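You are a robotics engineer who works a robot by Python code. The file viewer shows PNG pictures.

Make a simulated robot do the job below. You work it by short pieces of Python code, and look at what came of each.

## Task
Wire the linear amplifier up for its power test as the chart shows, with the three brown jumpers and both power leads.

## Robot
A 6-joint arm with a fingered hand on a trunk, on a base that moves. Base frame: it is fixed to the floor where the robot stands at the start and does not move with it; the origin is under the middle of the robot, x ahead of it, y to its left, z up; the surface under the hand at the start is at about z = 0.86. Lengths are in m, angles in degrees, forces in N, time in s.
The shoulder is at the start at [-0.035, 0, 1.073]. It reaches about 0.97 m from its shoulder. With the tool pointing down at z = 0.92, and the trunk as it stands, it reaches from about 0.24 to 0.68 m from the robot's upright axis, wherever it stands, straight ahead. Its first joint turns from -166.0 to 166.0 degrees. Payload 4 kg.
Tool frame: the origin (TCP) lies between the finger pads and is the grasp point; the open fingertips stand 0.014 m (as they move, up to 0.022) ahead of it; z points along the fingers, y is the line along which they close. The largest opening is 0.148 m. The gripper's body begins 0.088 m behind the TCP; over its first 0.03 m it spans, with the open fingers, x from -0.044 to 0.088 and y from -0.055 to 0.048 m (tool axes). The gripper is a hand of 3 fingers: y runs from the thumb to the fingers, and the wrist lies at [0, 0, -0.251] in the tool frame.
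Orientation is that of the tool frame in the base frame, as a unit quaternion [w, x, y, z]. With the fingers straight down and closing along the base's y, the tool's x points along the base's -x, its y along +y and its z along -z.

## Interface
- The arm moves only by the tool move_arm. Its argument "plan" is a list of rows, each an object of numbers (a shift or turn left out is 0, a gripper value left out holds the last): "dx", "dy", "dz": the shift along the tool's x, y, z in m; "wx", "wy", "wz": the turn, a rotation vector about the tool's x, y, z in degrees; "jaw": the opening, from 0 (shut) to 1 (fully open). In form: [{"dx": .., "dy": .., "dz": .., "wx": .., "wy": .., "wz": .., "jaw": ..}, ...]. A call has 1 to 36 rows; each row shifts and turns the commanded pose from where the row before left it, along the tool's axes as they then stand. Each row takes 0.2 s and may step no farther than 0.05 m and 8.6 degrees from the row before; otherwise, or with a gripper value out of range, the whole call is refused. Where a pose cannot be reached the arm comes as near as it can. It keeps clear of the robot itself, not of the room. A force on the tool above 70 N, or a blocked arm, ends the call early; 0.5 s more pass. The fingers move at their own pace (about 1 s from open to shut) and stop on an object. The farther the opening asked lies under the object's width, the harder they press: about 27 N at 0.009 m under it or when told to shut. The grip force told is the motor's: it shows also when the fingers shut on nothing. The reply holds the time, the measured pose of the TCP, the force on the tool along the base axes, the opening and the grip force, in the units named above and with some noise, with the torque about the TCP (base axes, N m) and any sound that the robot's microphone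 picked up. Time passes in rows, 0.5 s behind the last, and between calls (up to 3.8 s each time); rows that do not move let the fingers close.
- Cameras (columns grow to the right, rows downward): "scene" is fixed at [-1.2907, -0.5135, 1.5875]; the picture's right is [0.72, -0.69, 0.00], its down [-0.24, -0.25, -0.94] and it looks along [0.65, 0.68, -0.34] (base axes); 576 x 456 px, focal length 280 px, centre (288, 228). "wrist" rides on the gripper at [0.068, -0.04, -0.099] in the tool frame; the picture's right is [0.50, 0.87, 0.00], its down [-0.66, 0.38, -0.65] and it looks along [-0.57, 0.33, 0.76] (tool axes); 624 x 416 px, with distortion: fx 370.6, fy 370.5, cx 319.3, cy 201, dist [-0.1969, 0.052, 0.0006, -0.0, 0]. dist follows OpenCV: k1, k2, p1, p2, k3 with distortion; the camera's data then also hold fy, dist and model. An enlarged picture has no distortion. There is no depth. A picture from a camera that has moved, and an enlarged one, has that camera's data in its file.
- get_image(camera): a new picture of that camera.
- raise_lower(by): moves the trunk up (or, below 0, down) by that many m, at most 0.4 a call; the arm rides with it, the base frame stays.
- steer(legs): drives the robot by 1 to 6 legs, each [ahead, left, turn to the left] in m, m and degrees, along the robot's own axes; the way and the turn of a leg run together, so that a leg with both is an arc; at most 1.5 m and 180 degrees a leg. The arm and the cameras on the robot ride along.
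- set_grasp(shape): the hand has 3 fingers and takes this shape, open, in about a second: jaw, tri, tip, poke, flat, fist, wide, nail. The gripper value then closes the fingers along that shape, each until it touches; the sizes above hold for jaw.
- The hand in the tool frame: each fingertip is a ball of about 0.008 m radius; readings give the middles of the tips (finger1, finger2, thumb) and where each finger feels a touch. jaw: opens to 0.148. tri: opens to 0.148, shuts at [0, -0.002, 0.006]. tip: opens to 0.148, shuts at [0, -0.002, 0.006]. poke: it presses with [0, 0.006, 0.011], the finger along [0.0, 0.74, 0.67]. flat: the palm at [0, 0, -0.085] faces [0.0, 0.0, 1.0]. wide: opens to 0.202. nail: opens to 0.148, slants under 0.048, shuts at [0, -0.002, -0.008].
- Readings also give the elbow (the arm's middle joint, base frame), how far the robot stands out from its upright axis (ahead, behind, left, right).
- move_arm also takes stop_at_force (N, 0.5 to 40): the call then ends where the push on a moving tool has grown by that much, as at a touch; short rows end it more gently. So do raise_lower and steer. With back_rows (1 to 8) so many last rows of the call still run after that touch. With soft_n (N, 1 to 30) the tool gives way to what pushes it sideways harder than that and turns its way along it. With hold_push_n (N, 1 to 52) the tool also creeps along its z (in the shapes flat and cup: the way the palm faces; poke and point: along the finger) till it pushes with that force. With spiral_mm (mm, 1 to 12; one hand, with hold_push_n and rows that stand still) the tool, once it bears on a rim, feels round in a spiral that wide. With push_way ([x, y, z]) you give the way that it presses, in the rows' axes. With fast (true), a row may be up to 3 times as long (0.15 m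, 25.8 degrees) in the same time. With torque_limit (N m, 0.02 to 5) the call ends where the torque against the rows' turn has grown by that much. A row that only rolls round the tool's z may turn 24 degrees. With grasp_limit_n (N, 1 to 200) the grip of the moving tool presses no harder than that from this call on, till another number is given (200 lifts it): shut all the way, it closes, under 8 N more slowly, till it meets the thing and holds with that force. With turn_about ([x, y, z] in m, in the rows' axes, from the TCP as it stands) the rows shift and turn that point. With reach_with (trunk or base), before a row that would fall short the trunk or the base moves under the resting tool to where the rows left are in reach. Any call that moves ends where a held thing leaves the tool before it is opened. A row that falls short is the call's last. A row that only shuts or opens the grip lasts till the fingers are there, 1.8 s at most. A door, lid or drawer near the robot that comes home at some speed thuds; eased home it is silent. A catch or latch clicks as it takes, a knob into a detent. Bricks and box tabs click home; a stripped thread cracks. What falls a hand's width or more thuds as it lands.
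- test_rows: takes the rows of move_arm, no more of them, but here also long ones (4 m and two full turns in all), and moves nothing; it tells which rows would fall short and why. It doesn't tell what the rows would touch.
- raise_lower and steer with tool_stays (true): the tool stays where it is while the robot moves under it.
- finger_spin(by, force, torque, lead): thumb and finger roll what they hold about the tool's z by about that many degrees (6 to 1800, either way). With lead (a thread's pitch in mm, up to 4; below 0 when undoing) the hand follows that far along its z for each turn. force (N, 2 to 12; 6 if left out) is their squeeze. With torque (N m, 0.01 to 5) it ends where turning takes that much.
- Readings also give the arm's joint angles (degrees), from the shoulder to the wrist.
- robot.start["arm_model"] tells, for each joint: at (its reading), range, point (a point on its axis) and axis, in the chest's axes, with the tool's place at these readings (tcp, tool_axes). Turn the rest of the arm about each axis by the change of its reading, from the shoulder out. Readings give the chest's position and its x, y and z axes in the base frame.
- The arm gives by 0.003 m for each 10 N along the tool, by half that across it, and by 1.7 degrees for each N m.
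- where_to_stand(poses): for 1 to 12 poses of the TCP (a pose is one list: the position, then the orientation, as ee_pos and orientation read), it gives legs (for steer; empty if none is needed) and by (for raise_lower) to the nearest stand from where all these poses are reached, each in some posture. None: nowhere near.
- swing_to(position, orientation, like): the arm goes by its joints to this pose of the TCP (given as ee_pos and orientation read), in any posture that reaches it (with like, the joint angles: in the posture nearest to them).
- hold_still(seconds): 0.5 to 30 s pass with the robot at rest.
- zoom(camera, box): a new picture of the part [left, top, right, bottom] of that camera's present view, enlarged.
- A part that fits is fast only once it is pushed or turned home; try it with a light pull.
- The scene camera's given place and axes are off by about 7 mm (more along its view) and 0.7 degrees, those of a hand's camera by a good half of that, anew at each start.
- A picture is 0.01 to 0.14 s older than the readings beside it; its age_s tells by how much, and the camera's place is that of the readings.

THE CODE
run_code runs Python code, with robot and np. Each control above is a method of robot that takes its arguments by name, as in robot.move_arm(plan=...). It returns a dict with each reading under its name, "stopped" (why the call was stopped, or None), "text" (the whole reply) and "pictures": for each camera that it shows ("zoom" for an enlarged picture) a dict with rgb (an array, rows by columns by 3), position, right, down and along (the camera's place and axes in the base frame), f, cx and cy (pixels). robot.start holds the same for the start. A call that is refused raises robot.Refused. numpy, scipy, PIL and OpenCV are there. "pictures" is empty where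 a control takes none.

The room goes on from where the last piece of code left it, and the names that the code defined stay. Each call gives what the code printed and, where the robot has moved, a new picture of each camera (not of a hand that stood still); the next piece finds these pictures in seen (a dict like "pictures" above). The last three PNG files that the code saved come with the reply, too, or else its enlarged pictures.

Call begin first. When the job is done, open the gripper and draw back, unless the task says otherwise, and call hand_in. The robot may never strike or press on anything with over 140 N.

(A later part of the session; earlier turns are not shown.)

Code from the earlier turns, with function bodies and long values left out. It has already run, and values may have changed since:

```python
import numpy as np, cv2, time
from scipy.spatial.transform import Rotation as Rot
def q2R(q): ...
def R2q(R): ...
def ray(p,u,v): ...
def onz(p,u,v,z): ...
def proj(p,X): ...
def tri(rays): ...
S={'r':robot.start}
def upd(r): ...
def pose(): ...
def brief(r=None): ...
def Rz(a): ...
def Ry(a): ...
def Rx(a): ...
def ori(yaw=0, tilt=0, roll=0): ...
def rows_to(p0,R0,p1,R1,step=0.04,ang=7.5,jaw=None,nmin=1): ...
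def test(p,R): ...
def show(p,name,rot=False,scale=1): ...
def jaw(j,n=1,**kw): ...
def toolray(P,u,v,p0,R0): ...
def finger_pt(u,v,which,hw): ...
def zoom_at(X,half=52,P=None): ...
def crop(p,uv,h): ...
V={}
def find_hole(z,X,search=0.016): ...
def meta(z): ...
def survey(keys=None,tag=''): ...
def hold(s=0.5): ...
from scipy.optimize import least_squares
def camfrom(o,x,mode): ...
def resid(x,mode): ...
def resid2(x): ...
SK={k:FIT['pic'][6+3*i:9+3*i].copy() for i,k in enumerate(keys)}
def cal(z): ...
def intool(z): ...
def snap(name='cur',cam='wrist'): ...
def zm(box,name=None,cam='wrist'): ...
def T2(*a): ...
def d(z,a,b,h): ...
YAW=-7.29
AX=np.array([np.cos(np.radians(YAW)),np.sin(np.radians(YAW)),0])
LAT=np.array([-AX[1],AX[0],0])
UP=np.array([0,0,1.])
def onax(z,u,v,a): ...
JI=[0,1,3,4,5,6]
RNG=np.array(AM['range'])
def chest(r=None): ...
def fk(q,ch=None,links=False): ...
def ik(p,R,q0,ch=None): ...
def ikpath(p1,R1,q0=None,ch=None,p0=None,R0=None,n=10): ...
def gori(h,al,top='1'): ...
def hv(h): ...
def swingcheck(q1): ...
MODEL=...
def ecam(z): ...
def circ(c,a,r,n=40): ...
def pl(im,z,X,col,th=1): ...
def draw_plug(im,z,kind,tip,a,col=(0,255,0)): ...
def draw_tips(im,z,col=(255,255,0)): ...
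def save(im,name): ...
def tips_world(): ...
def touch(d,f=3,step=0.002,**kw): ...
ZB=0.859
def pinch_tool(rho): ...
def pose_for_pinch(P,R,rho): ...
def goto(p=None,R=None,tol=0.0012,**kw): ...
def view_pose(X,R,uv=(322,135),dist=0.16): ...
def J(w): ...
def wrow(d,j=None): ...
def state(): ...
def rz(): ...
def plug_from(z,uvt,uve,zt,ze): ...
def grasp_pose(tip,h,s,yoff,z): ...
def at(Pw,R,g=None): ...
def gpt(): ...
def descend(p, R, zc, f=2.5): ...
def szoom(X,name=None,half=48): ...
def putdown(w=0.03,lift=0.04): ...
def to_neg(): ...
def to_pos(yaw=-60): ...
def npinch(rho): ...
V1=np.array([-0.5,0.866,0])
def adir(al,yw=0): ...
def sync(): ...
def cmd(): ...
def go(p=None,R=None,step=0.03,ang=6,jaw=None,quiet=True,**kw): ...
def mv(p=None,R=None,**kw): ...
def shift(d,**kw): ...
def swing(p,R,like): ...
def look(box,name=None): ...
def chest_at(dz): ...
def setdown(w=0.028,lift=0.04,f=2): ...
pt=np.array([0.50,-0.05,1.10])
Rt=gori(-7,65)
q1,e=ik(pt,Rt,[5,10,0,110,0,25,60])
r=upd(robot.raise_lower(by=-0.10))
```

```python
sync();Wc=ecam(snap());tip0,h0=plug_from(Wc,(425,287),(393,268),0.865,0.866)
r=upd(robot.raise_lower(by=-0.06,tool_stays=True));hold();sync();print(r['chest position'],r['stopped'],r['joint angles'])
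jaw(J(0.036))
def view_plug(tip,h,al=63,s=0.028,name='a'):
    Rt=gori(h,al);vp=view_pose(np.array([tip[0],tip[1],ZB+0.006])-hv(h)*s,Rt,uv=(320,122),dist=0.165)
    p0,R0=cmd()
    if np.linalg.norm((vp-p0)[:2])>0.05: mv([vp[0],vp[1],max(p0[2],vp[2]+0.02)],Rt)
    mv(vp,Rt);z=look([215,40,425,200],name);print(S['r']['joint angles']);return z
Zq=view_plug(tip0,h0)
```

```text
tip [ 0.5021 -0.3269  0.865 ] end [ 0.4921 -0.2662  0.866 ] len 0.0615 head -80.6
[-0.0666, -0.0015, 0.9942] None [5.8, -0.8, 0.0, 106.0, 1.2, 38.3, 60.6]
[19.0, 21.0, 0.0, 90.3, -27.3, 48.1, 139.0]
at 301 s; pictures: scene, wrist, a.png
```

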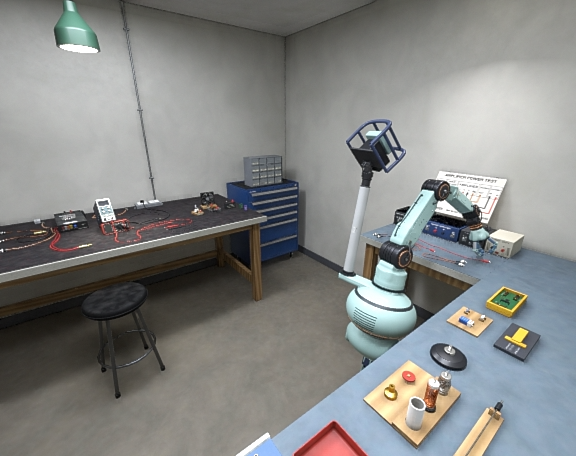

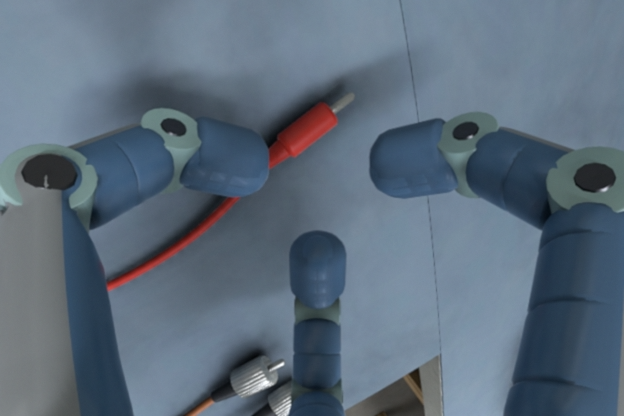

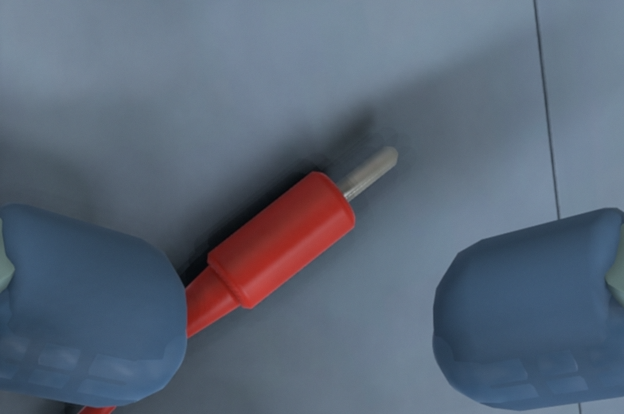

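```python
ZB=0.860
tip,h=plug_from(Zq,(396,152),(229,283),0.866,0.866);print(onz(Zq,336,199,0.866)-tip)
HB=[230,90,430,260]
def set_nails(tip,h,s,al=63,w=0.022,rho=0.014):
    Rt=gori(h,al);P=np.array(tip)-hv(h)*s;P[2]=ZB+0.0095
    p=P-Rt@npinch(rho);jaw(J(w));hold()
    mv(p+UP*0.022,Rt);go(p+UP*0.005,step=0.006,stop_at_force=5)
    touch([0,0,-0.012],2.5,step=0.001);hold();state();print(tips_world())
def close(g=6):
    upd(robot.move_arm(plan=[dict(jaw=0)]*6,grasp_limit_n=g,hold_push_n=3,push_way=[float(x) for x in cmd()[1].T@-UP]));hold(0.5);sync();state()
def squeeze(g):
    upd(robot.move_arm(plan=[dict(jaw=0)]*4,grasp_limit_n=g));hold(1);state()
set_nails(tip,h,0.046)
z=ecam(zm(HB));im=z['rgb'].copy();draw_plug(im,z,'ban',tip,hv(h));ims=[im]
close()
ims.append(zm(HB)['rgb']);save(np.hstack(ims),'a')
```

```text
tip [ 0.5015 -0.3169  0.866 ] end [ 0.4957 -0.2797  0.866 ] len 0.0376 head -81.1
[-0.0021  0.0135  0.    ]
  stop: stopped in row 8: the force on the tool changed by as much as was aske [ 0.4963 -0.2818  0.8663] [-0.7, -0.2, 0.2]
t 306.9 pos [ 0.4957 -0.2839  0.8662] F [-0.1, 0.3, 0.3] T [0.02, 0.0, 0.02] w 0.0217 g 0.0 stop None
  tips [[0.0157, 0.0104, -0.0078], [-0.0164, 0.0094, -0.0082], [0.0005, -0.0184, -0.0077]] touch [None, None, [-0.0052, -0.0219, -0.0012]] mean [-0.03, -0.13, 0.93] []
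[[ 0.4966 -0.2972  0.8816]
 [ 0.4777 -0.2744  0.8693]
 [ 0.51   -0.2703  0.8691]]
t 309.4 pos [ 0.4961 -0.283   0.8691] F [-0.1, 0.4, 2.8] T [0.02, 0.0, -0.05] w 0.0059 g 5.8 stop None
  tips [[0.0052, 0.0021, -0.0106], [-0.0078, 0.0058, -0.009], [0.0, -0.0131, -0.0075]] touch [None, [-0.0048, 0.0009, -0.0027], [-0.0038, -0.0073, -0.001]] mean [0.49, 0.53, 2.75] []
at 309 s; pictures: scene, wrist, a.png
```

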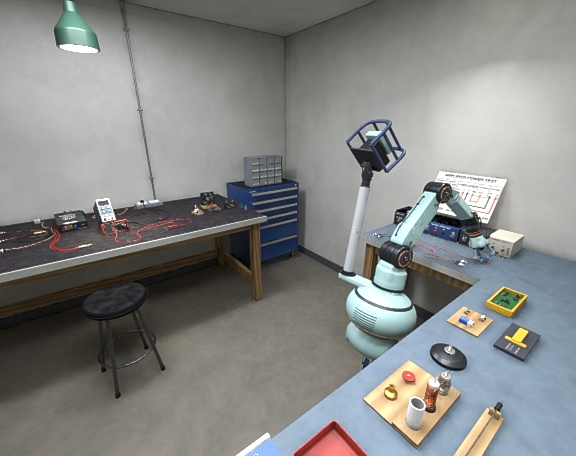

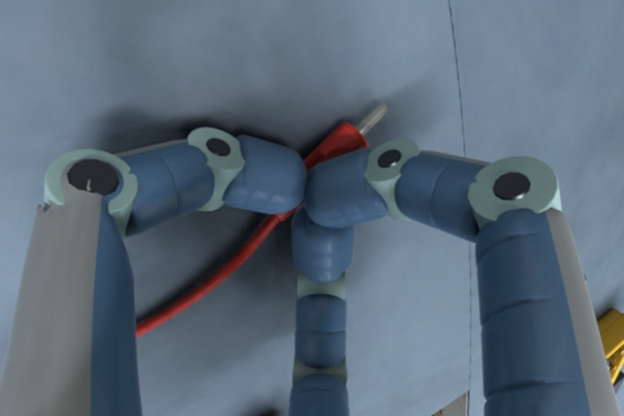

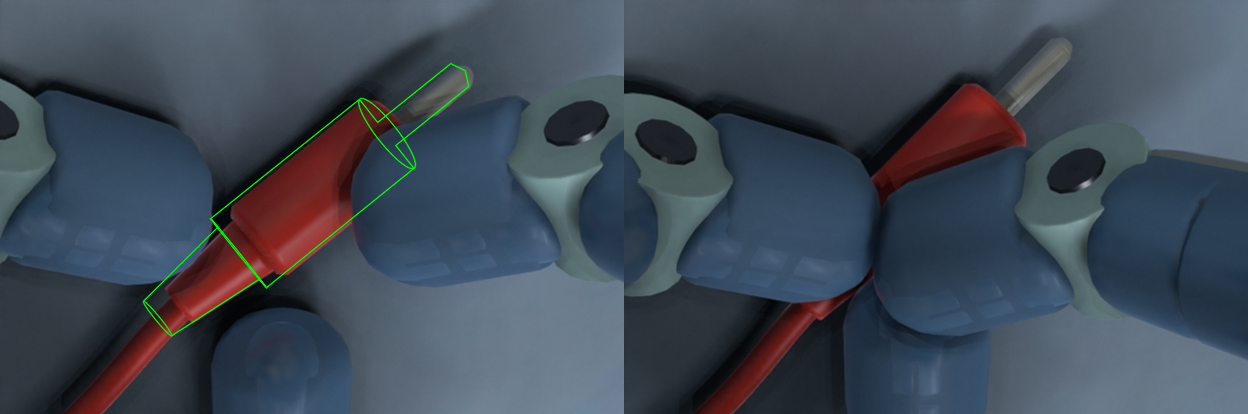

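```python
MODEL['ban']=[(0.001,0.002),(0.0137,0.002),(0.0137,0.006),(0.0377,0.006),(0.0377,0.0045),(0.052,0.003)]
jaw(J(0.030),2,grasp_limit_n=200);shift([0,0,0.025]);jaw(J(0.036))
Zq=view_plug(tip,h,s=0.033)
```

```text
[17.2, 20.2, 0.0, 91.5, -28.4, 48.8, 142.1]
at 313 s; pictures: scene, wrist, a.png
```

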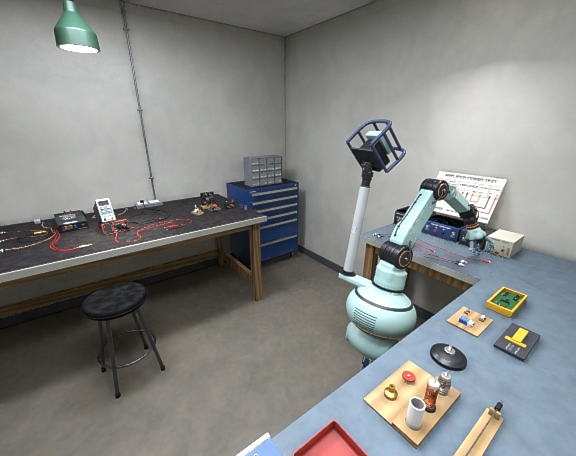

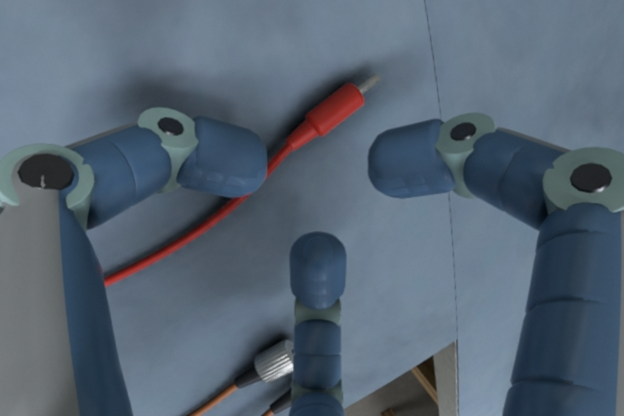

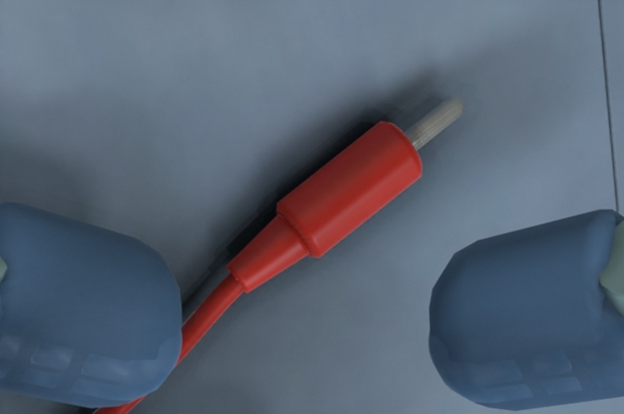

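```python
tip,h=plug_from(Zq,(462,103),(238,281),0.866,0.866)
def close_steps(steps,g=8):
    for w,dz in steps:
        v=cmd()[1].T@np.array([0,0,-dz])
        upd(robot.move_arm(plan=[dict(dx=float(v[0]),dy=float(v[1]),dz=float(v[2]),jaw=J(w)),dict(jaw=J(w)),dict(jaw=J(w))],grasp_limit_n=g))
        S['cmd']=(cmd()[0]-UP*dz,cmd()[1]);state()
set_nails(tip,h,0.046)
close_steps([(0.016,0.0012),(0.010,0.001),(0,0.0008)])
z=ecam(zm(HB,'a'))
```

```text
tip [ 0.5011 -0.3155  0.866 ] end [ 0.4935 -0.2651  0.866 ] len 0.051 head -81.5
  stop: stopped in row 9: the force on the tool changed by as much as was aske [ 0.4978 -0.2812  0.866 ] [-0.3, -0.3, 1.1]
t 319.5 pos [ 0.4978 -0.2811  0.8662] F [-0.8, 0.0, 0.2] T [0.01, 0.03, 0.02] w 0.022 g 0.0 stop None
  tips [[0.0168, 0.0101, -0.0077], [-0.0164, 0.0106, -0.0082], [0.0, -0.0188, -0.0087]] touch [None, None, [-0.0055, -0.0223, -0.0019]] mean [-0.03, -0.38, 1.09] []
[[ 0.4997 -0.295   0.8819]
 [ 0.4789 -0.2723  0.8696]
 [ 0.512  -0.2664  0.8697]]
t 320.5 pos [ 0.4978 -0.2809  0.8655] F [0.5, 1.2, 1.9] T [-0.01, -0.04, 0.01] w 0.0149 g 0.1 stop None
  tips [[0.0081, 0.0054, -0.0121], [-0.01, 0.0057, -0.0109], [0.0005, -0.0128, -0.0097]] touch [[0.003, 0.0014, -0.0059], [-0.0066, -0.0016, -0.0045], [-0.0053, -0.0072, -0.0034]] mean [0.06, -0.02, 0.47] []
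t 321.6 pos [ 0.4978 -0.2817  0.8659] F [-1.6, 0.4, 5.5] T [0.0, -0.02, 0.0] w 0.0104 g 3.5 stop None
  tips [[0.0079, 0.0036, -0.0119], [-0.0089, 0.0058, -0.0097], [0.0003, -0.0131, -0.0092]] touch [[0.0019, -0.0004, -0.0056], [-0.0074, -0.0003, -0.0021], [-0.0038, -0.0075, -0.0015]] mean [-0.3, -0.39, 5.76] []
t 322.5 pos [ 0.4977 -0.2812  0.8663] F [0.0, -0.1, 7.0] T [-0.02, 0.0, -0.01] w 0.0088 g 8.3 stop None
  tips [[0.0076, 0.0041, -0.0118], [-0.0095, 0.006, -0.009], [0.0001, -0.0116, -0.0079]] touch [[0.0035, -0.0007, -0.0056], [-0.0067, -0.0007, -0.0019], [-0.0041, -0.0073, -0.0006]] mean [-0.59, -0.35, 6.26] []
at 323 s; pictures: scene, wrist, a.png
```

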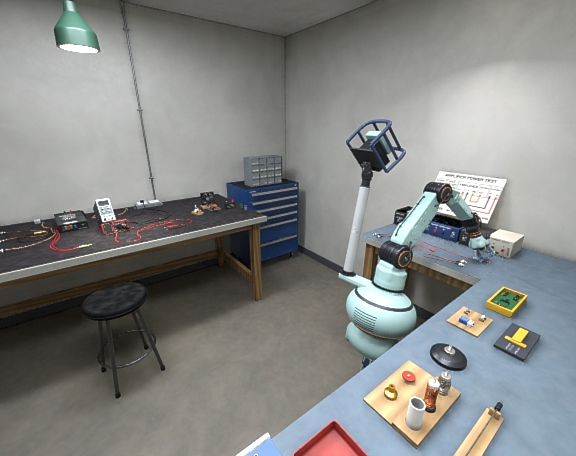

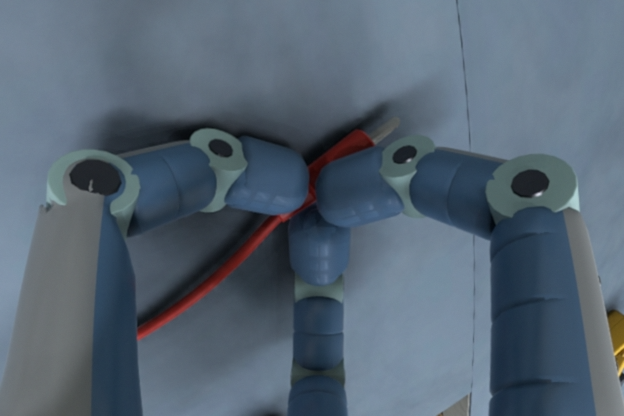

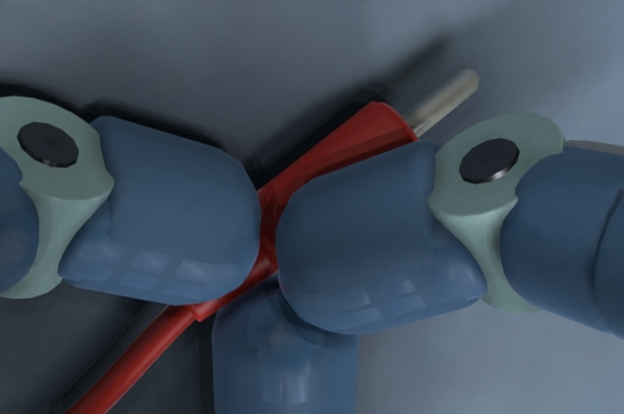

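```python
def both(name='a',box=HB):
    sz=szoom(pose()[0]+[0,0,0.01]);z=zm(box)
    save(np.hstack([z['rgb'],cv2.resize(sz['rgb'][140:340,175:405],(476,414),interpolation=cv2.INTER_CUBIC)]),name);return z
shift([0,0,0.028],step=0.004);hold();state();z=both('a')
squeeze(16);z=both('b')
```

```text
t 325.0 pos [ 0.498  -0.2834  0.8897] F [0.6, 0.1, -0.6] T [0.01, -0.01, -0.02] w 0.0086 g 5.5 stop None
  tips [[0.0086, 0.006, -0.0089], [-0.0101, 0.0051, -0.0087], [0.0002, -0.011, -0.0083]] touch [[0.0051, 0.0023, -0.0028], [-0.0069, -0.0008, -0.0031], [-0.0039, -0.0065, -0.0037]] mean [0.32, -0.21, 0.09] []
t 327.1 pos [ 0.498  -0.2834  0.8896] F [-0.2, 0.5, -0.3] T [0.02, 0.02, -0.03] w 0.0048 g 10.9 stop None
  tips [[0.0048, 0.0028, -0.0123], [-0.0095, 0.0064, -0.0079], [0.0006, -0.0104, -0.0083]] touch [[-0.0002, -0.0001, -0.006], [-0.0064, 0.0, -0.0038], [-0.0019, -0.0046, -0.0046]] mean [-0.09, 0.0, 0.11] []
at 327 s; pictures: scene, wrist, a.png, b.png
```

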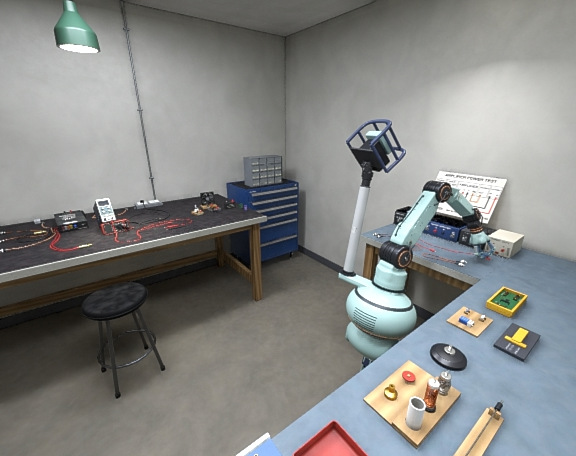

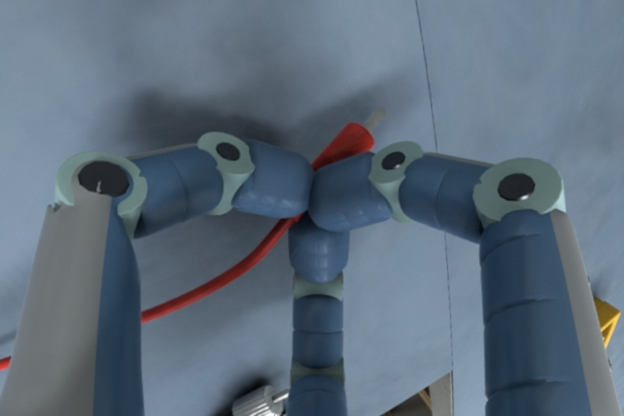

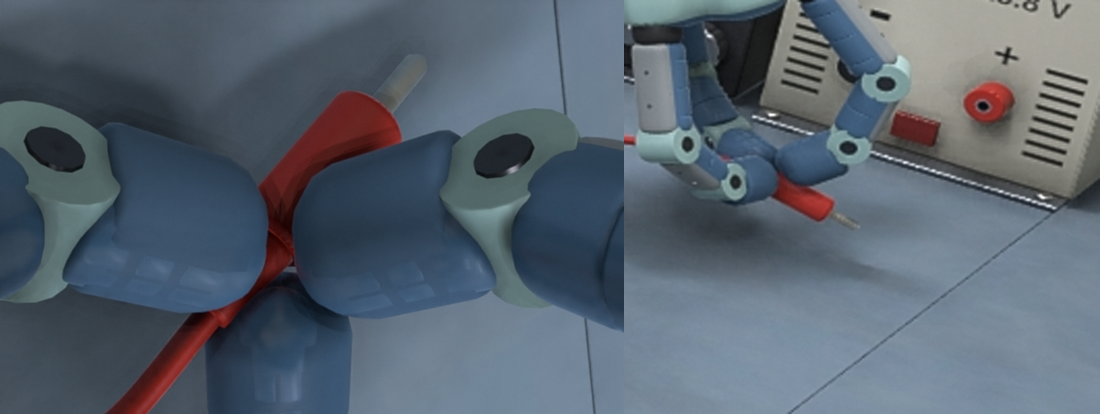

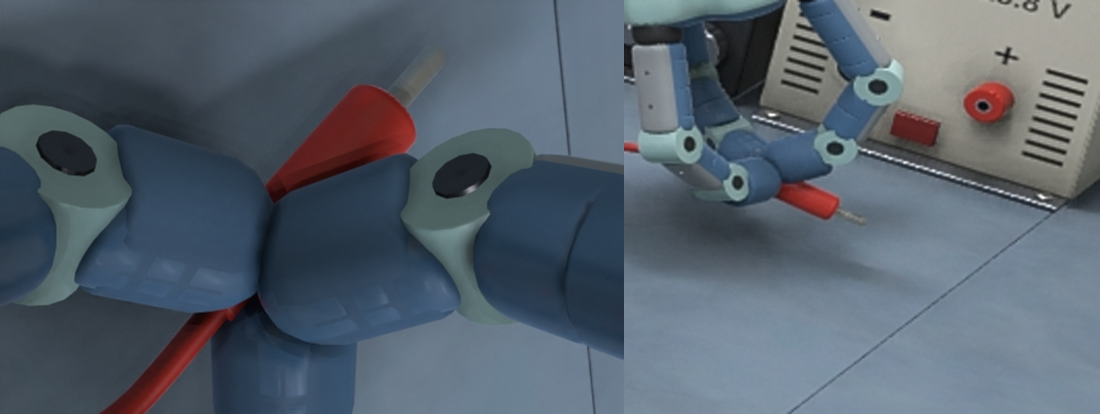

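```python
hold(1);sync()
zw=ecam(zm([270,85,410,235]));sz=szoom(pose()[0]+hv(h)*0.015)
SC=(238,190,338,260)
def scrop(sz,box,k=6):
    z=dict(sz);x0,y0,x1,y1=box
    z['rgb']=cv2.resize(sz['rgb'][y0:y1,x0:x1],None,fx=k,fy=k,interpolation=cv2.INTER_CUBIC)
    z['f']=sz['f']*k;z['cx']=(sz['cx']-x0+0.5)*k-0.5;z['cy']=(sz['cy']-y0+0.5)*k-0.5;return z
zs=scrop(sz,(248,205,352,274));save(zw['rgb'],'a');save(zs['rgb'],'b')
```

```text
at 328 s; pictures: scene, wrist, a.png, b.png
```

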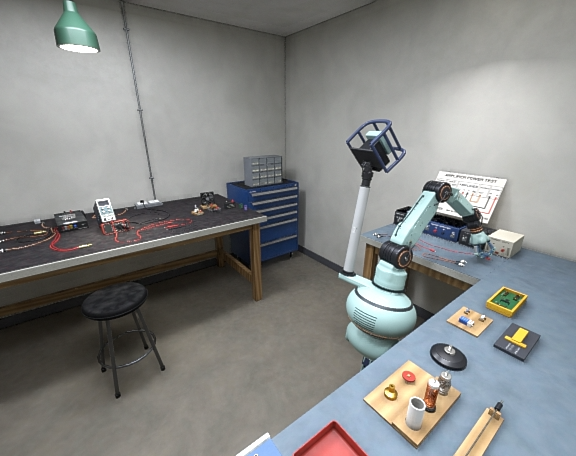

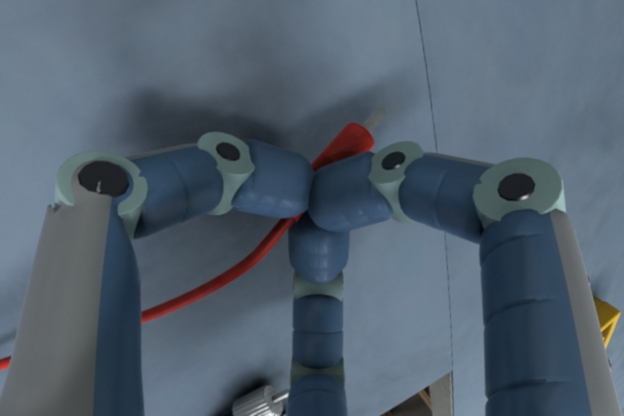

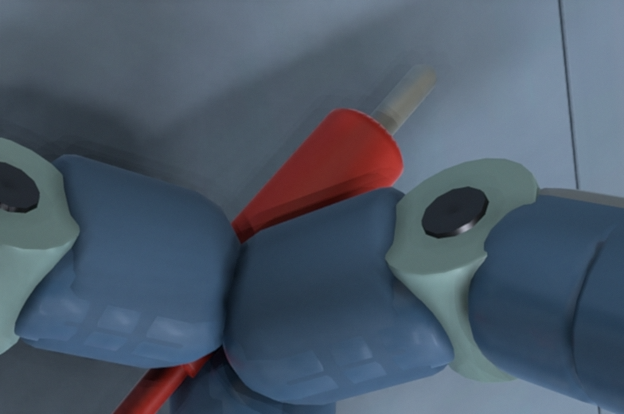

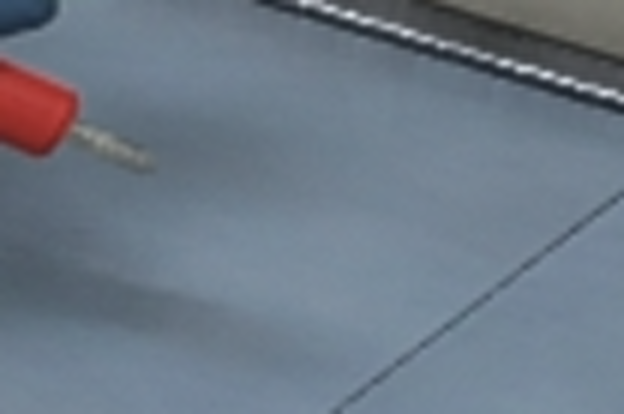

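```python
S0=dict(robot.start['pictures']['scene']);S0.pop('rgb');Sa=dict(S0,f=1344.9,cx=-585.6,cy=326.4)
sob=dict(Pp=(443,435),Pm=(395,422),RA=(256,383),AI=(201,365),Am=(156,354),Ap=(119,343),AO=(80,330),TX=(35,316))
def scal(z,x=None):
    x=XS if x is None else x;z=dict(z)
    Rc=np.stack([S0['right'],S0['down'],S0['along']],1)@Rot.from_rotvec(x).as_matrix()
    z.update(right=Rc[:,0],down=Rc[:,1],along=Rc[:,2]);return z
f=least_squares(lambda x:np.r_[np.concatenate([proj(scal(Sa,x),SK[k])[0]-sob[k] for k in sob]),x*30],np.zeros(3));XS=f.x;print(np.degrees(XS),f.fun.round(1))
def szoom(X,name=None,half=48):
    u,v=proj(scal(S0),X)[0];return scal(zm([u-half,v-half*0.79,u+half,v+half*0.79],name,cam='scene'))
def scrop_at(sz,X,hw=52,hh=35,k=6):
    u,v=np.round(proj(sz,X)[0]).astype(int);return scrop(sz,(u-hw,v-hh,u+hw,v+hh),k)
Xc=pose()[0]+hv(h)*0.008
zs=scrop_at(szoom(Xc),Xc);save(zs['rgb'],'b')
```

```text
[-0.2477  0.8378  0.0433] [ 1.5  1.5  0.1  0.3  1.3 -1.  -0.3  0.6 -0.2 -1.6 -0.1 -1.1 -1.9  0.  -1.1  1.2 -0.1  0.4  0. ]
at 328 s; pictures: b.png
```

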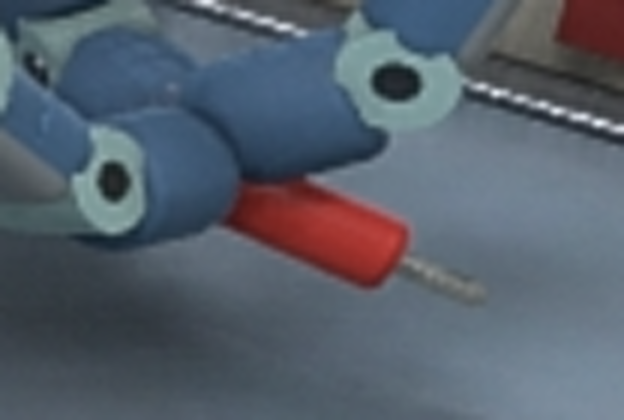

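```python
def fit_plug(kind,obs,al0=55,s0=0.042,pinch=True,verbose=True):
    p0,R0=pose();tc=S['r'].get('touch')
    mid=(np.array(tc[1])+np.array(tc[2]))/2 if tc and tc[1] and tc[2] else np.array([-0.005,-0.003,-0.004])
    tp=np.array(S['r']['fingertips']);lat=0.5*(mid@V1)+0.25*((tp[1]+tp[2])@V1)
    def un(x): return p0+R0@x[:3],R0@adir(x[3],x[4])
    def f(x):
        tip,a=un(x);out=[]
        for z,typ,uv,val in obs:
            sc=z['f']>0 and z['position'][0]<0
            o,d=ray(z,*uv)
            if sc: o=o+z['right']*x[5]+z['down']*x[6]
            sg=0.0004 if sc else 0.0002
            if typ=='pt':
                e=tip-a*val-o;e=e-d*(e@d);out+=[e@z['right']/sg/1.5,e@z['down']/sg/1.5]
            else:
                n=np.cross(d,a);n/=np.linalg.norm(n);out.append((abs((tip-o)@n)-val)/sg)
        at_=adir(x[3],x[4]);c=x[:3]+at_*((mid-x[:3])@at_)
        if pinch: out+=[(c@V1-lat)/0.0007,((c-mid)@np.cross(V1,at_))/0.002,x[4]/8]
        out+=[x[5]/0.003,x[6]/0.003]
        return np.array(out)
    x0=np.r_[mid+adir(al0)*s0,al0,0,0,0]
    s=least_squares(f,x0,x_scale=[.001]*3+[1,1,.001,.001]);x=s.x
    sd=np.sqrt(np.diag(np.linalg.inv(s.jac.T@s.jac)))
    S['tip']=x[:3].copy();S['ax']=adir(x[3],x[4]);S['kind']=kind
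    if verbose: print('tip(tool)',x[:3],'al,yaw',x[3:5].round(1),'s',round((x[:3]-mid)@S['ax'],4),'sd',sd[:5].round(4),'res',s.fun.round(1))
    return x
def held(z,col=(0,255,0)):
    p0,R0=pose();im=z['rgb'].copy();draw_plug(im,z,S['kind'],p0+R0@S['tip'],R0@S['ax'],col);return im
obs=[(zw,'pt',(430,70),0),(zw,'e',(333,111),0.006),(zw,'e',(236,222),0.006),(zw,'e',(402,162),0.006),(zw,'pt',(178,368),0.052),
     (zs,'pt',(487,297),0),(zs,'e',(228,222),0.006),(zs,'e',(368,289),0.006),(zs,'e',(310,183),0.006),(zs,'e',(405,226),0.006)]
x=fit_plug('ban',obs);save(np.vstack([held(zw),held(zs)]),'a')
```

```text
tip(tool) [0.0233 0.0136 0.0261] al,yaw [45.8 -1.8] s 0.0436 sd [0.0004 0.0003 0.0006 0.7167 0.5681] res [-1.  -1.4 -1.9 -1.1 -3.8 -0.7  0.2 -0.7  2.  -0.9 -1.2 -2.2 -1.2  2.5  0.3 -0.2  1.4  1.2]
at 328 s; pictures: a.png
```

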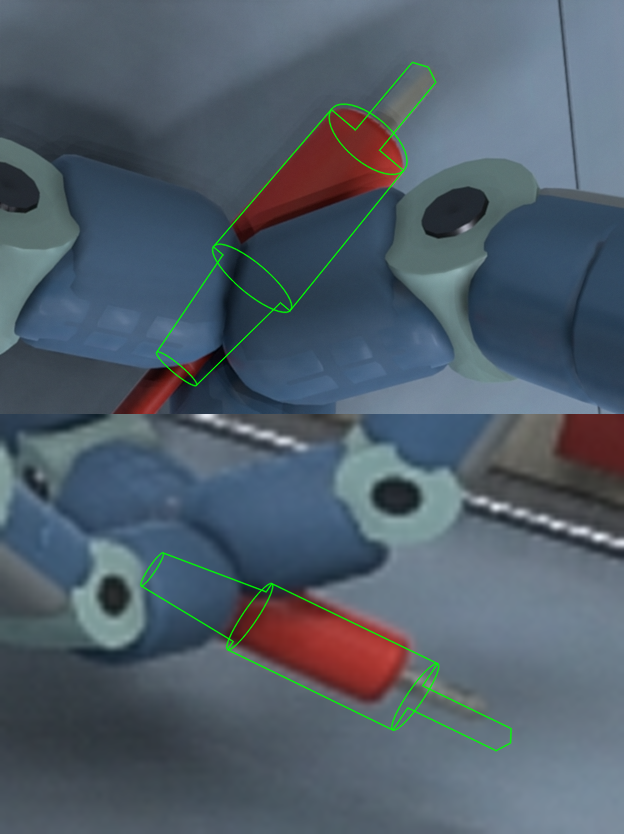

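```python
def ins_ori(ax=None,pitch=0,yaw=0,roll=0):
    a=S['ax'] if ax is None else ax
    v=V1-a*(V1@a);v/=np.linalg.norm(v);Bt=np.stack([a,v,np.cross(a,v)],1)
    Bw=Rz(YAW+yaw)@Ry(-pitch)@Rx(roll)@np.diag([1.,-1,-1])
    return Bw@Bt.T
def tip_pose(X,R): return np.array(X)-R@S['tip']
def tipw(): p,R=cmd();return p+R@S['tip']
Ri=ins_ori();print(np.degrees(Rot.from_matrix(Ri.T@gori(YAW,46)).magnitude()))
K='Pp'
mv(tip_pose(SK[K]-AX*0.06+UP*0.005,Ri),Ri,step=0.012,ang=4)
go(tip_pose(SK[K]-AX*0.018,Ri),step=0.008,stop_at_force=4)
IB=[290,40,450,200]
z=look(IB);state();im=held(z);cv2.circle(im,tuple(int(x) for x in proj(z,SK[K])[0]),3,(255,255,0),-1);save(im,'a')
```

```text
1.7736862919437326
t 334.9 pos [ 0.5795 -0.3229  0.9021] F [-0.4, -0.7, -0.1] T [-0.03, -0.03, 0.01] w 0.0047 g 11.2 stop None
  tips [[0.0048, 0.0028, -0.0123], [-0.0095, 0.0064, -0.0079], [0.0006, -0.0104, -0.0083]] touch [[-0.0007, -0.0006, -0.0062], [-0.0058, 0.0004, -0.0028], [-0.0033, -0.006, -0.0046]] mean [0.22, 0.21, -0.34] []
at 335 s; pictures: scene, wrist, a.png
```

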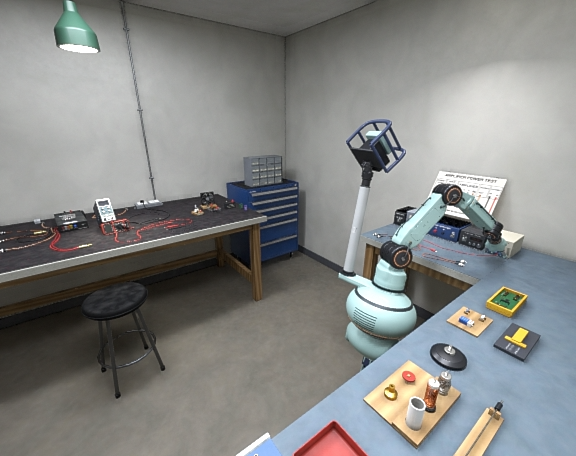

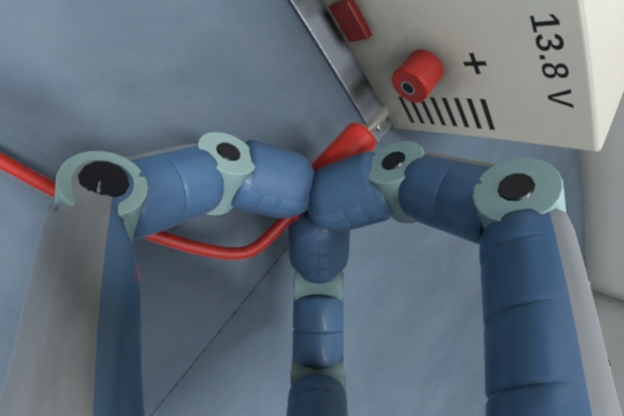

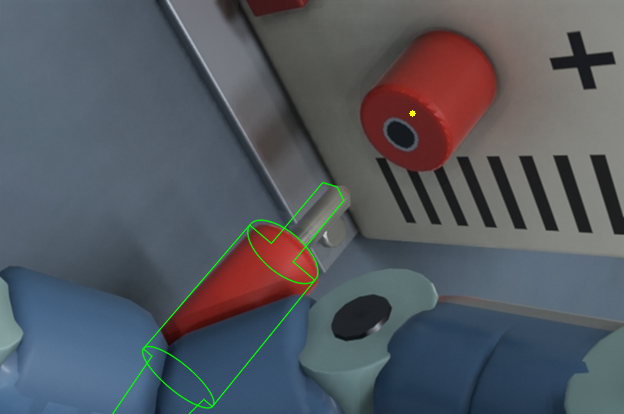

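```python
def bil(im,uv):
    return cv2.remap(im,uv[...,0].astype(np.float32),uv[...,1].astype(np.float32),cv2.INTER_LINEAR)
def ring_fit(z,X0,r,w=0.0012,fixC=False,iters=3,mask=None):
    # fit the outline of the socket's face (near half, against the background) and the hole's centre
    im=cv2.GaussianBlur(z['rgb'].astype(np.float32),(0,0),0.8)
    t=np.linspace(0,2*np.pi,72,endpoint=False);D=np.outer(np.cos(t),LAT)+np.outer(np.sin(t),UP)
    o=z['position'];near=(D@(o-X0))<0.15*np.linalg.norm(o-X0)*0
    rs=r+np.linspace(-w,w,41);pts=(X0+D[:,None,:]*rs[None,:,None]).reshape(-1,3)
    uv=proj(z,pts).reshape(72,41,2);v=bil(im,uv);g=np.linalg.norm(np.gradient(v,axis=1),axis=2)
    j=g[:,2:-2].argmax(1)+2;return t,rs[j],g.max(1),near
zs_=ecam(zm([370,50,474,120],'b'))
hp=find_hole(zs_,SK[K]);print(hp)
for zz in (0.899,0.901,0.903):
    X=onz(zs_,*hp,zz);t,rr,g,near=ring_fit(zs_,X,0.008);print(zz,X,X-SK[K],'r',np.round(rr[::4]*1000,2))
for k in ('Ap','Am','AO'):
    zc_=cal(V[k]);hp2=find_hole(zc_,SK[k]);X=onz(zc_,*hp2,SK[k][2]);t,rr,g,near=ring_fit(zc_,X,0.008);print(k,np.round(rr[::4]*1000,2))
```

```text
[221.281  236.5371]
0.899 [ 0.634  -0.3367  0.899 ] [-0.001  -0.0033 -0.0035] r [9.08 8.3  8.42 8.78 8.66 8.24 8.6  8.06 7.64 7.28 7.1  8.18 6.98 7.04 7.16 7.4  7.82 8.36]
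0.901 [ 0.6323 -0.335   0.901 ] [-0.0027 -0.0015 -0.0015] r [8.9  8.12 8.24 8.6  8.48 8.06 8.42 7.88 7.46 7.1  6.98 8.06 6.92 6.92 7.04 7.28 7.64 8.18]
0.903 [ 0.6305 -0.3333  0.903 ] [-0.0044  0.0002  0.0005] r [8.72 8.   8.06 8.42 8.3  7.88 8.24 7.76 7.28 6.98 6.92 7.88 6.92 6.92 6.92 7.1  7.52 8.  ]
Ap [8.36 8.54 8.78 8.18 8.06 8.   7.88 8.3  7.94 7.64 7.4  7.22 7.28 7.22 7.28 7.46 7.76 8.  ]
Am [8.9  7.76 7.58 8.18 8.18 8.   8.48 7.88 7.52 7.16 7.04 6.92 6.92 6.98 7.16 7.28 7.58 8.  ]
AO [7.76 8.24 8.6  8.84 8.96 8.96 8.66 8.36 8.18 7.76 7.64 7.4  7.28 7.1  7.28 7.34 7.46 7.76]
at 335 s; pictures: b.png
```

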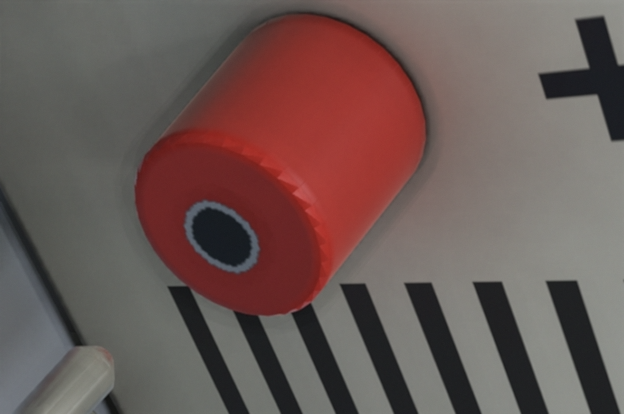

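```python
def side_width(z,X,r=0.008,w=0.0015,ss=(0.003,0.010)):
    im=cv2.GaussianBlur(z['rgb'].astype(np.float32),(0,0),0.7)
    n=np.cross(AX,X-z['position']);n/=np.linalg.norm(n);out=[]
    for sg in (1,-1):
        rs=r+np.linspace(-w,w,61);sl=np.linspace(ss[0],ss[1],15)
        pts=(X+AX*sl[:,None,None]+sg*n*rs[None,:,None]).reshape(-1,3)
        v=bil(im,proj(z,pts).reshape(15,61,2));g=np.median(np.linalg.norm(np.gradient(v,axis=1),axis=2),0)
        j=g[2:-2].argmax()+2;ww=g[j-2:j+3]-g[j-2:j+3].min();out.append(float((rs[j-2:j+3]*ww).sum()/ww.sum()))
    return out
for k in ('AI','Am','Ap','AO','TX','WA'):
    zc_=cal(V[k]);hp2=find_hole(zc_,SK[k]);o,d_=ray(zc_,*hp2);X=o+d_*((SK[k]-o)@d_);w_=side_width(zc_,X);print(k,np.round(w_,5),np.mean(w_))
for zz in (0.899,0.901):
    X=onz(zs_,*hp,zz);w_=side_width(zs_,X);print(zz,np.round(w_,5),np.mean(w_),np.linalg.norm(X-zs_['position']))
```

```text
AI [0.0088 0.0081] 0.008452442267519376
Am [0.0077 0.0078] 0.007727615606956275
Ap [0.008  0.0081] 0.008048329651630812
AO [0.0072 0.008 ] 0.00760298995483762
TX [0.008  0.0081] 0.00802228982895278
WA [0.008  0.0081] 0.00801383976603851
0.899 [0.0082 0.0082] 0.008212418748861038 0.15112639246296278
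0.901 [0.0079 0.008 ] 0.007963816431643182 0.14797406006620548
at 335 s; pictures: none, as the robot has not moved
```

```python
ZS=0.9005
def locate(k,z=None,X0=None,uv=None):
    X0=SK[k]+[-0.002,-0.001,-0.002] if X0 is None else X0
    if z is None:
        P=ecam(snap());u,v=proj(P,X0+AX*0.004)[0];z=ecam(zm([u-52,v-35,u+52,v+35]))
    hp=find_hole(z,X0) if uv is None else uv
    if hp is None: print('hole not found');return None,z
    X=onz(z,*hp,ZS);w_=side_width(z,X);o=z['position'];Xw=o+(X-o)*0.00802/np.mean(w_)
    print(k,'by z',X,'by width',Xw,np.round(w_,5))
    if abs(w_[0]-w_[1])<0.00035 and np.linalg.norm(Xw-X)<0.004: X=(X+Xw)/2
    return X+AX*0.0005,z
def retip(z,uv):
    # move the tip onto its seen ray, turning the plug about the pinch, mostly sideways
    p0,R0=pose();o,d=ray(intool(z),*uv);t=S['tip'];a=S['ax'];piv=t-a*0.04
    B=np.stack([a,V1,np.cross(a,V1)],1)*[0.5,1,1];M=np.eye(3)-np.outer(d,d)
    c=np.linalg.lstsq(M@B,M@(o-t),rcond=1e-3)[0];dt=B@c
    S['tip']=t+dt;S['ax']=(S['tip']-piv)/np.linalg.norm(S['tip']-piv);print('tip moved',np.round(dt@np.stack([a,V1,np.cross(a,V1)],1)*1000,1),'mm (along, side, up)')
retip(z,(348,191))
XH,_=locate(K,zs_)
Ri=ins_ori()
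go(tip_pose(XH-AX*0.004,Ri),Ri,step=0.004,stop_at_force=3)
TB=[335,60,439,150]
hold();z=ecam(zm(TB));state();save(z['rgb'],'a');print(tipw(),pose()[0]-cmd()[0])
```

```text
tip moved [ 0.2  1.  -1.5] mm (along, side, up)
Pp by z [ 0.6327 -0.3354  0.9005] by width [ 0.6328 -0.3356  0.9004] [0.008  0.0081]
t 336.5 pos [ 0.5921 -0.3309  0.9014] F [0.6, 0.6, 0.2] T [0.01, 0.0, -0.02] w 0.0047 g 10.5 stop None
  tips [[0.0048, 0.0028, -0.0123], [-0.0095, 0.0064, -0.0079], [0.0006, -0.0104, -0.0083]] touch [[-0.0006, 0.0004, -0.0063], [-0.0057, -0.0001, -0.0032], [-0.0035, -0.0061, -0.0042]] mean [-0.02, 0.01, 0.07] []
[ 0.6293 -0.3351  0.9004] [ 0.0002 -0.002   0.0011]
at 337 s; pictures: scene, wrist, a.png
```

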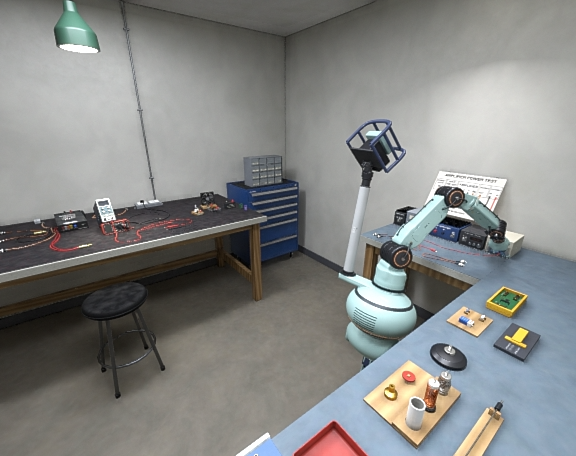

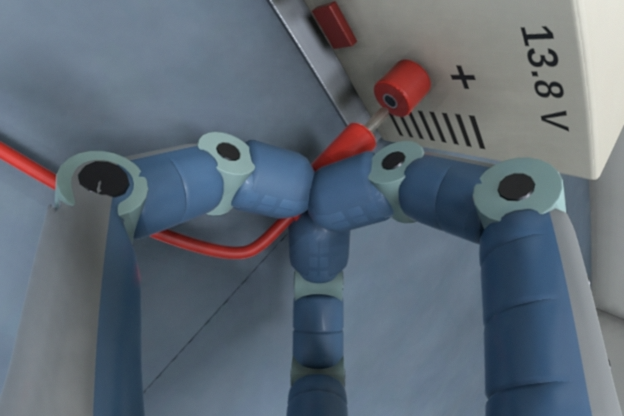

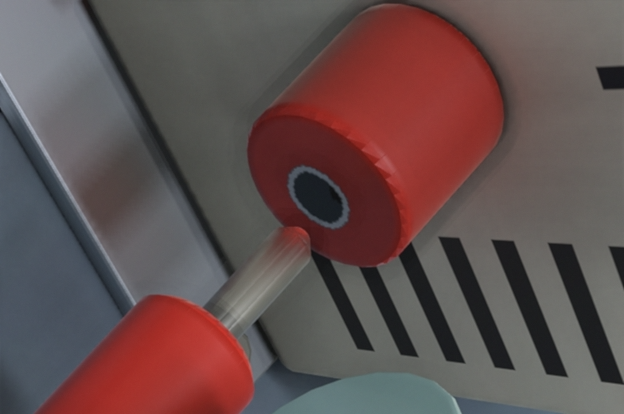

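```python
def frame(v): return np.round(np.array([v@AX,v@LAT,v@UP])*1000,1)
sync();z=ecam(z)
retip(z,(303,231));XH,_=locate(K,z,XH);print('hole - tip',frame(XH-tipw()))
go(tip_pose(XH-AX*0.003,Ri),step=0.002,stop_at_force=3)
r=touch(AX*0.008,2,step=0.001);hold(1);state();print(frame(tipw()-XH))
z=ecam(zm(TB,'a'))
```

```text
tip moved [ 0.1 -0.4  0.1] mm (along, side, up)
Pp by z [ 0.6329 -0.3363  0.9005] by width [ 0.632  -0.3352  0.9019] [0.0081 0.0081]
hole - tip [3.3 1.2 0.1]
  stop: stopped in row 8: the force on the tool changed by as much as was aske [ 0.5981 -0.3287  0.9026] [-0.7, -0.6, 0.3]
t 340.3 pos [ 0.5978 -0.3287  0.9027] F [-2.0, 0.0, 0.4] T [-0.03, -0.01, 0.01] w 0.0024 g 11.2 stop None
  tips [[0.0042, 0.0033, -0.0102], [-0.0095, 0.0064, -0.0079], [-0.0006, -0.0096, -0.008]] touch [[-0.001, 0.0, -0.0051], [-0.0052, 0.0009, -0.0032], [-0.0019, -0.0052, -0.0035]] mean [-1.29, 0.21, -0.1] []
[ 2.4  0.  -0.2]
at 340 s; pictures: scene, wrist, a.png
```

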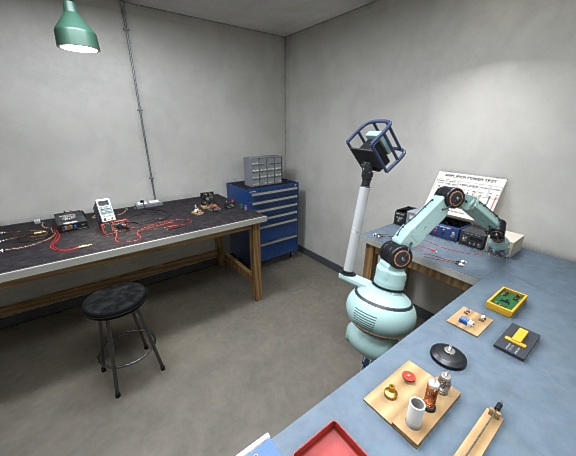

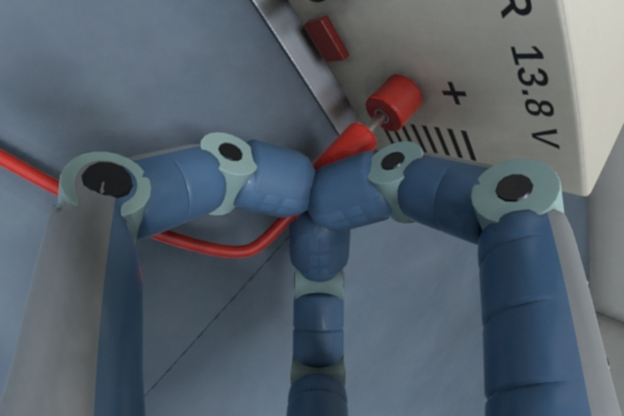

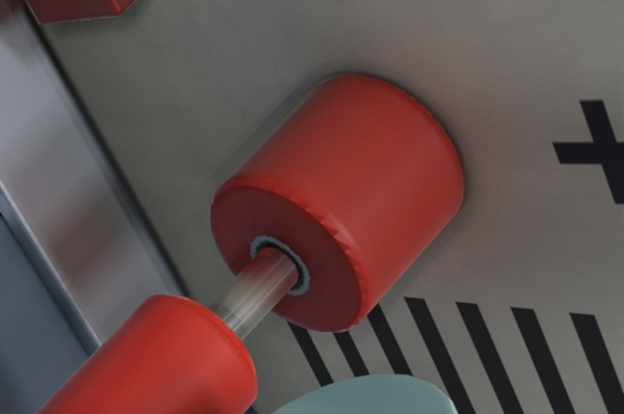

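```python
ims=[]
for i in range(2):
    r=touch(AX*0.004,6,step=0.001);hold(0.6);state();print(frame(tipw()-XH))
    ims.append(zm([300,70,439,190])['rgb'])
    if r['stopped']: break
save(np.hstack(ims),'a')
```

```text
t 342.0 pos [ 0.5984 -0.3304  0.9011] F [-3.1, 0.2, -0.1] T [-0.02, -0.05, 0.01] w 0.0022 g 15.7 stop None
  tips [[0.0042, 0.0033, -0.0102], [-0.0095, 0.0064, -0.0079], [-0.0006, -0.0096, -0.008]] touch [[-0.0005, 0.0001, -0.0049], [-0.0057, 0.0006, -0.0023], [-0.002, -0.005, -0.003]] mean [-4.6, 1.25, -0.43] []
[ 6.4  0.  -0.2]
t 344.1 pos [ 0.602  -0.3301  0.902 ] F [-7.5, 0.1, -1.3] T [0.01, 0.01, 0.01] w 0.0022 g 16.2 stop None
  tips [[0.0042, 0.0033, -0.0102], [-0.0089, 0.0053, -0.0083], [-0.0006, -0.0096, -0.008]] touch [[-0.0013, 0.0005, -0.005], [-0.0061, 0.0018, -0.0016], [-0.0022, -0.0049, -0.003]] mean [-7.52, 1.21, -0.57] []
[10.4  0.  -0.2]
at 344 s; pictures: scene, wrist, a.png
```

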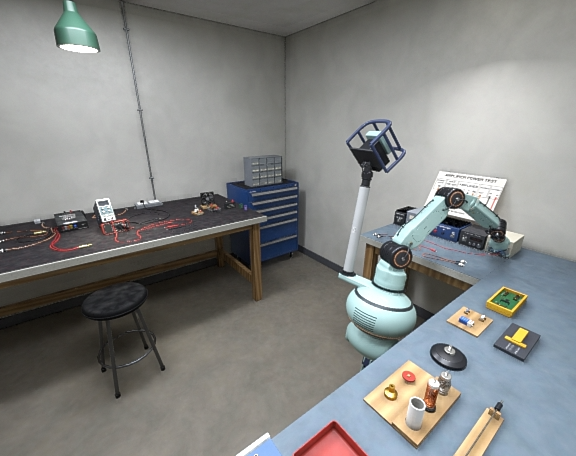

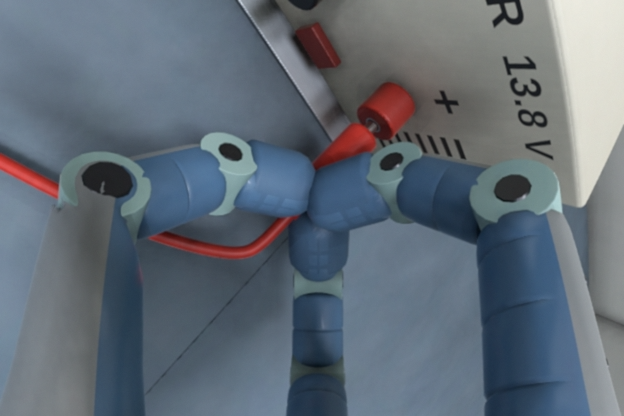

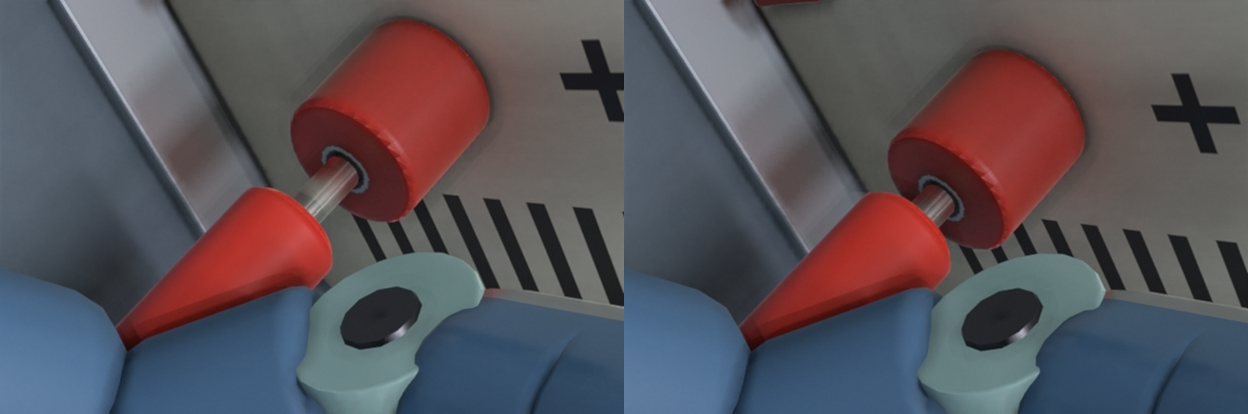

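```python
def gap(z,uv=None):
    pass
ims=[]
for i in range(3):
    r=touch(AX*0.0035,8,step=0.001);print([l for l in r['text'].split('\n') if l.split(':')[0] not in ('t','ee_pos','orientation','contact_force','wrist_torque','width','grip_force','shape','fingertips','touch','joint angles','elbow','trunk travel left (down, up)','robot x, y, heading','stands out','chest position','chest axes',"joints allow a turn about the tool's z of")]);hold(0.6);state();print(frame(tipw()-XH))
    ims.append(zm([300,85,439,190])['rgb'][:,60:560])
    if r['stopped'] or -np.array(S['r']['mean force'])@AX>16: break
save(np.hstack(ims),'a')
```

```text
[]
t 346.0 pos [ 0.6063 -0.3299  0.9028] F [-7.1, 0.4, -0.4] T [-0.01, 0.05, -0.01] w 0.0022 g 15.9 stop None
  tips [[0.0042, 0.0033, -0.0102], [-0.0089, 0.0053, -0.0083], [-0.0006, -0.0096, -0.008]] touch [[-0.0005, 0.0003, -0.0052], [-0.0058, 0.0009, -0.0032], [-0.0011, -0.0055, -0.0029]] mean [-7.34, 1.31, 0.14] []
[13.9  0.  -0.2]
['heard: snap']
t 347.5 pos [ 0.6088 -0.3308  0.9023] F [-10.4, 2.3, -0.1] T [0.0, 0.02, 0.02] w 0.0022 g 15.8 stop None
  tips [[0.0042, 0.0033, -0.0102], [-0.0089, 0.0053, -0.0083], [-0.0006, -0.0096, -0.008]] touch [[-0.0009, -0.001, -0.0043], [-0.0056, 0.0016, -0.0031], [-0.0025, -0.005, -0.0026]] mean [-11.68, 2.43, 0.53] []
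[17.4  0.  -0.2]
  off by [-0.0067  0.0007  0.0015] 0.15
[]
t 349.3 pos [ 0.6096 -0.3319  0.9028] F [-17.9, 3.3, 0.5] T [0.0, 0.06, 0.03] w 0.0027 g 15.4 stop None
  tips [[0.0028, 0.0024, -0.0122], [-0.0108, 0.0041, -0.0089], [-0.0004, -0.0111, -0.0084]] touch [[-0.0014, -0.0009, -0.0054], [-0.0071, -0.0007, -0.003], [-0.0021, -0.0062, -0.0027]] mean [-17.9, 2.9, 0.38] []
[20.9  0.  -0.2]
at 349 s; pictures: scene, wrist, a.png
```

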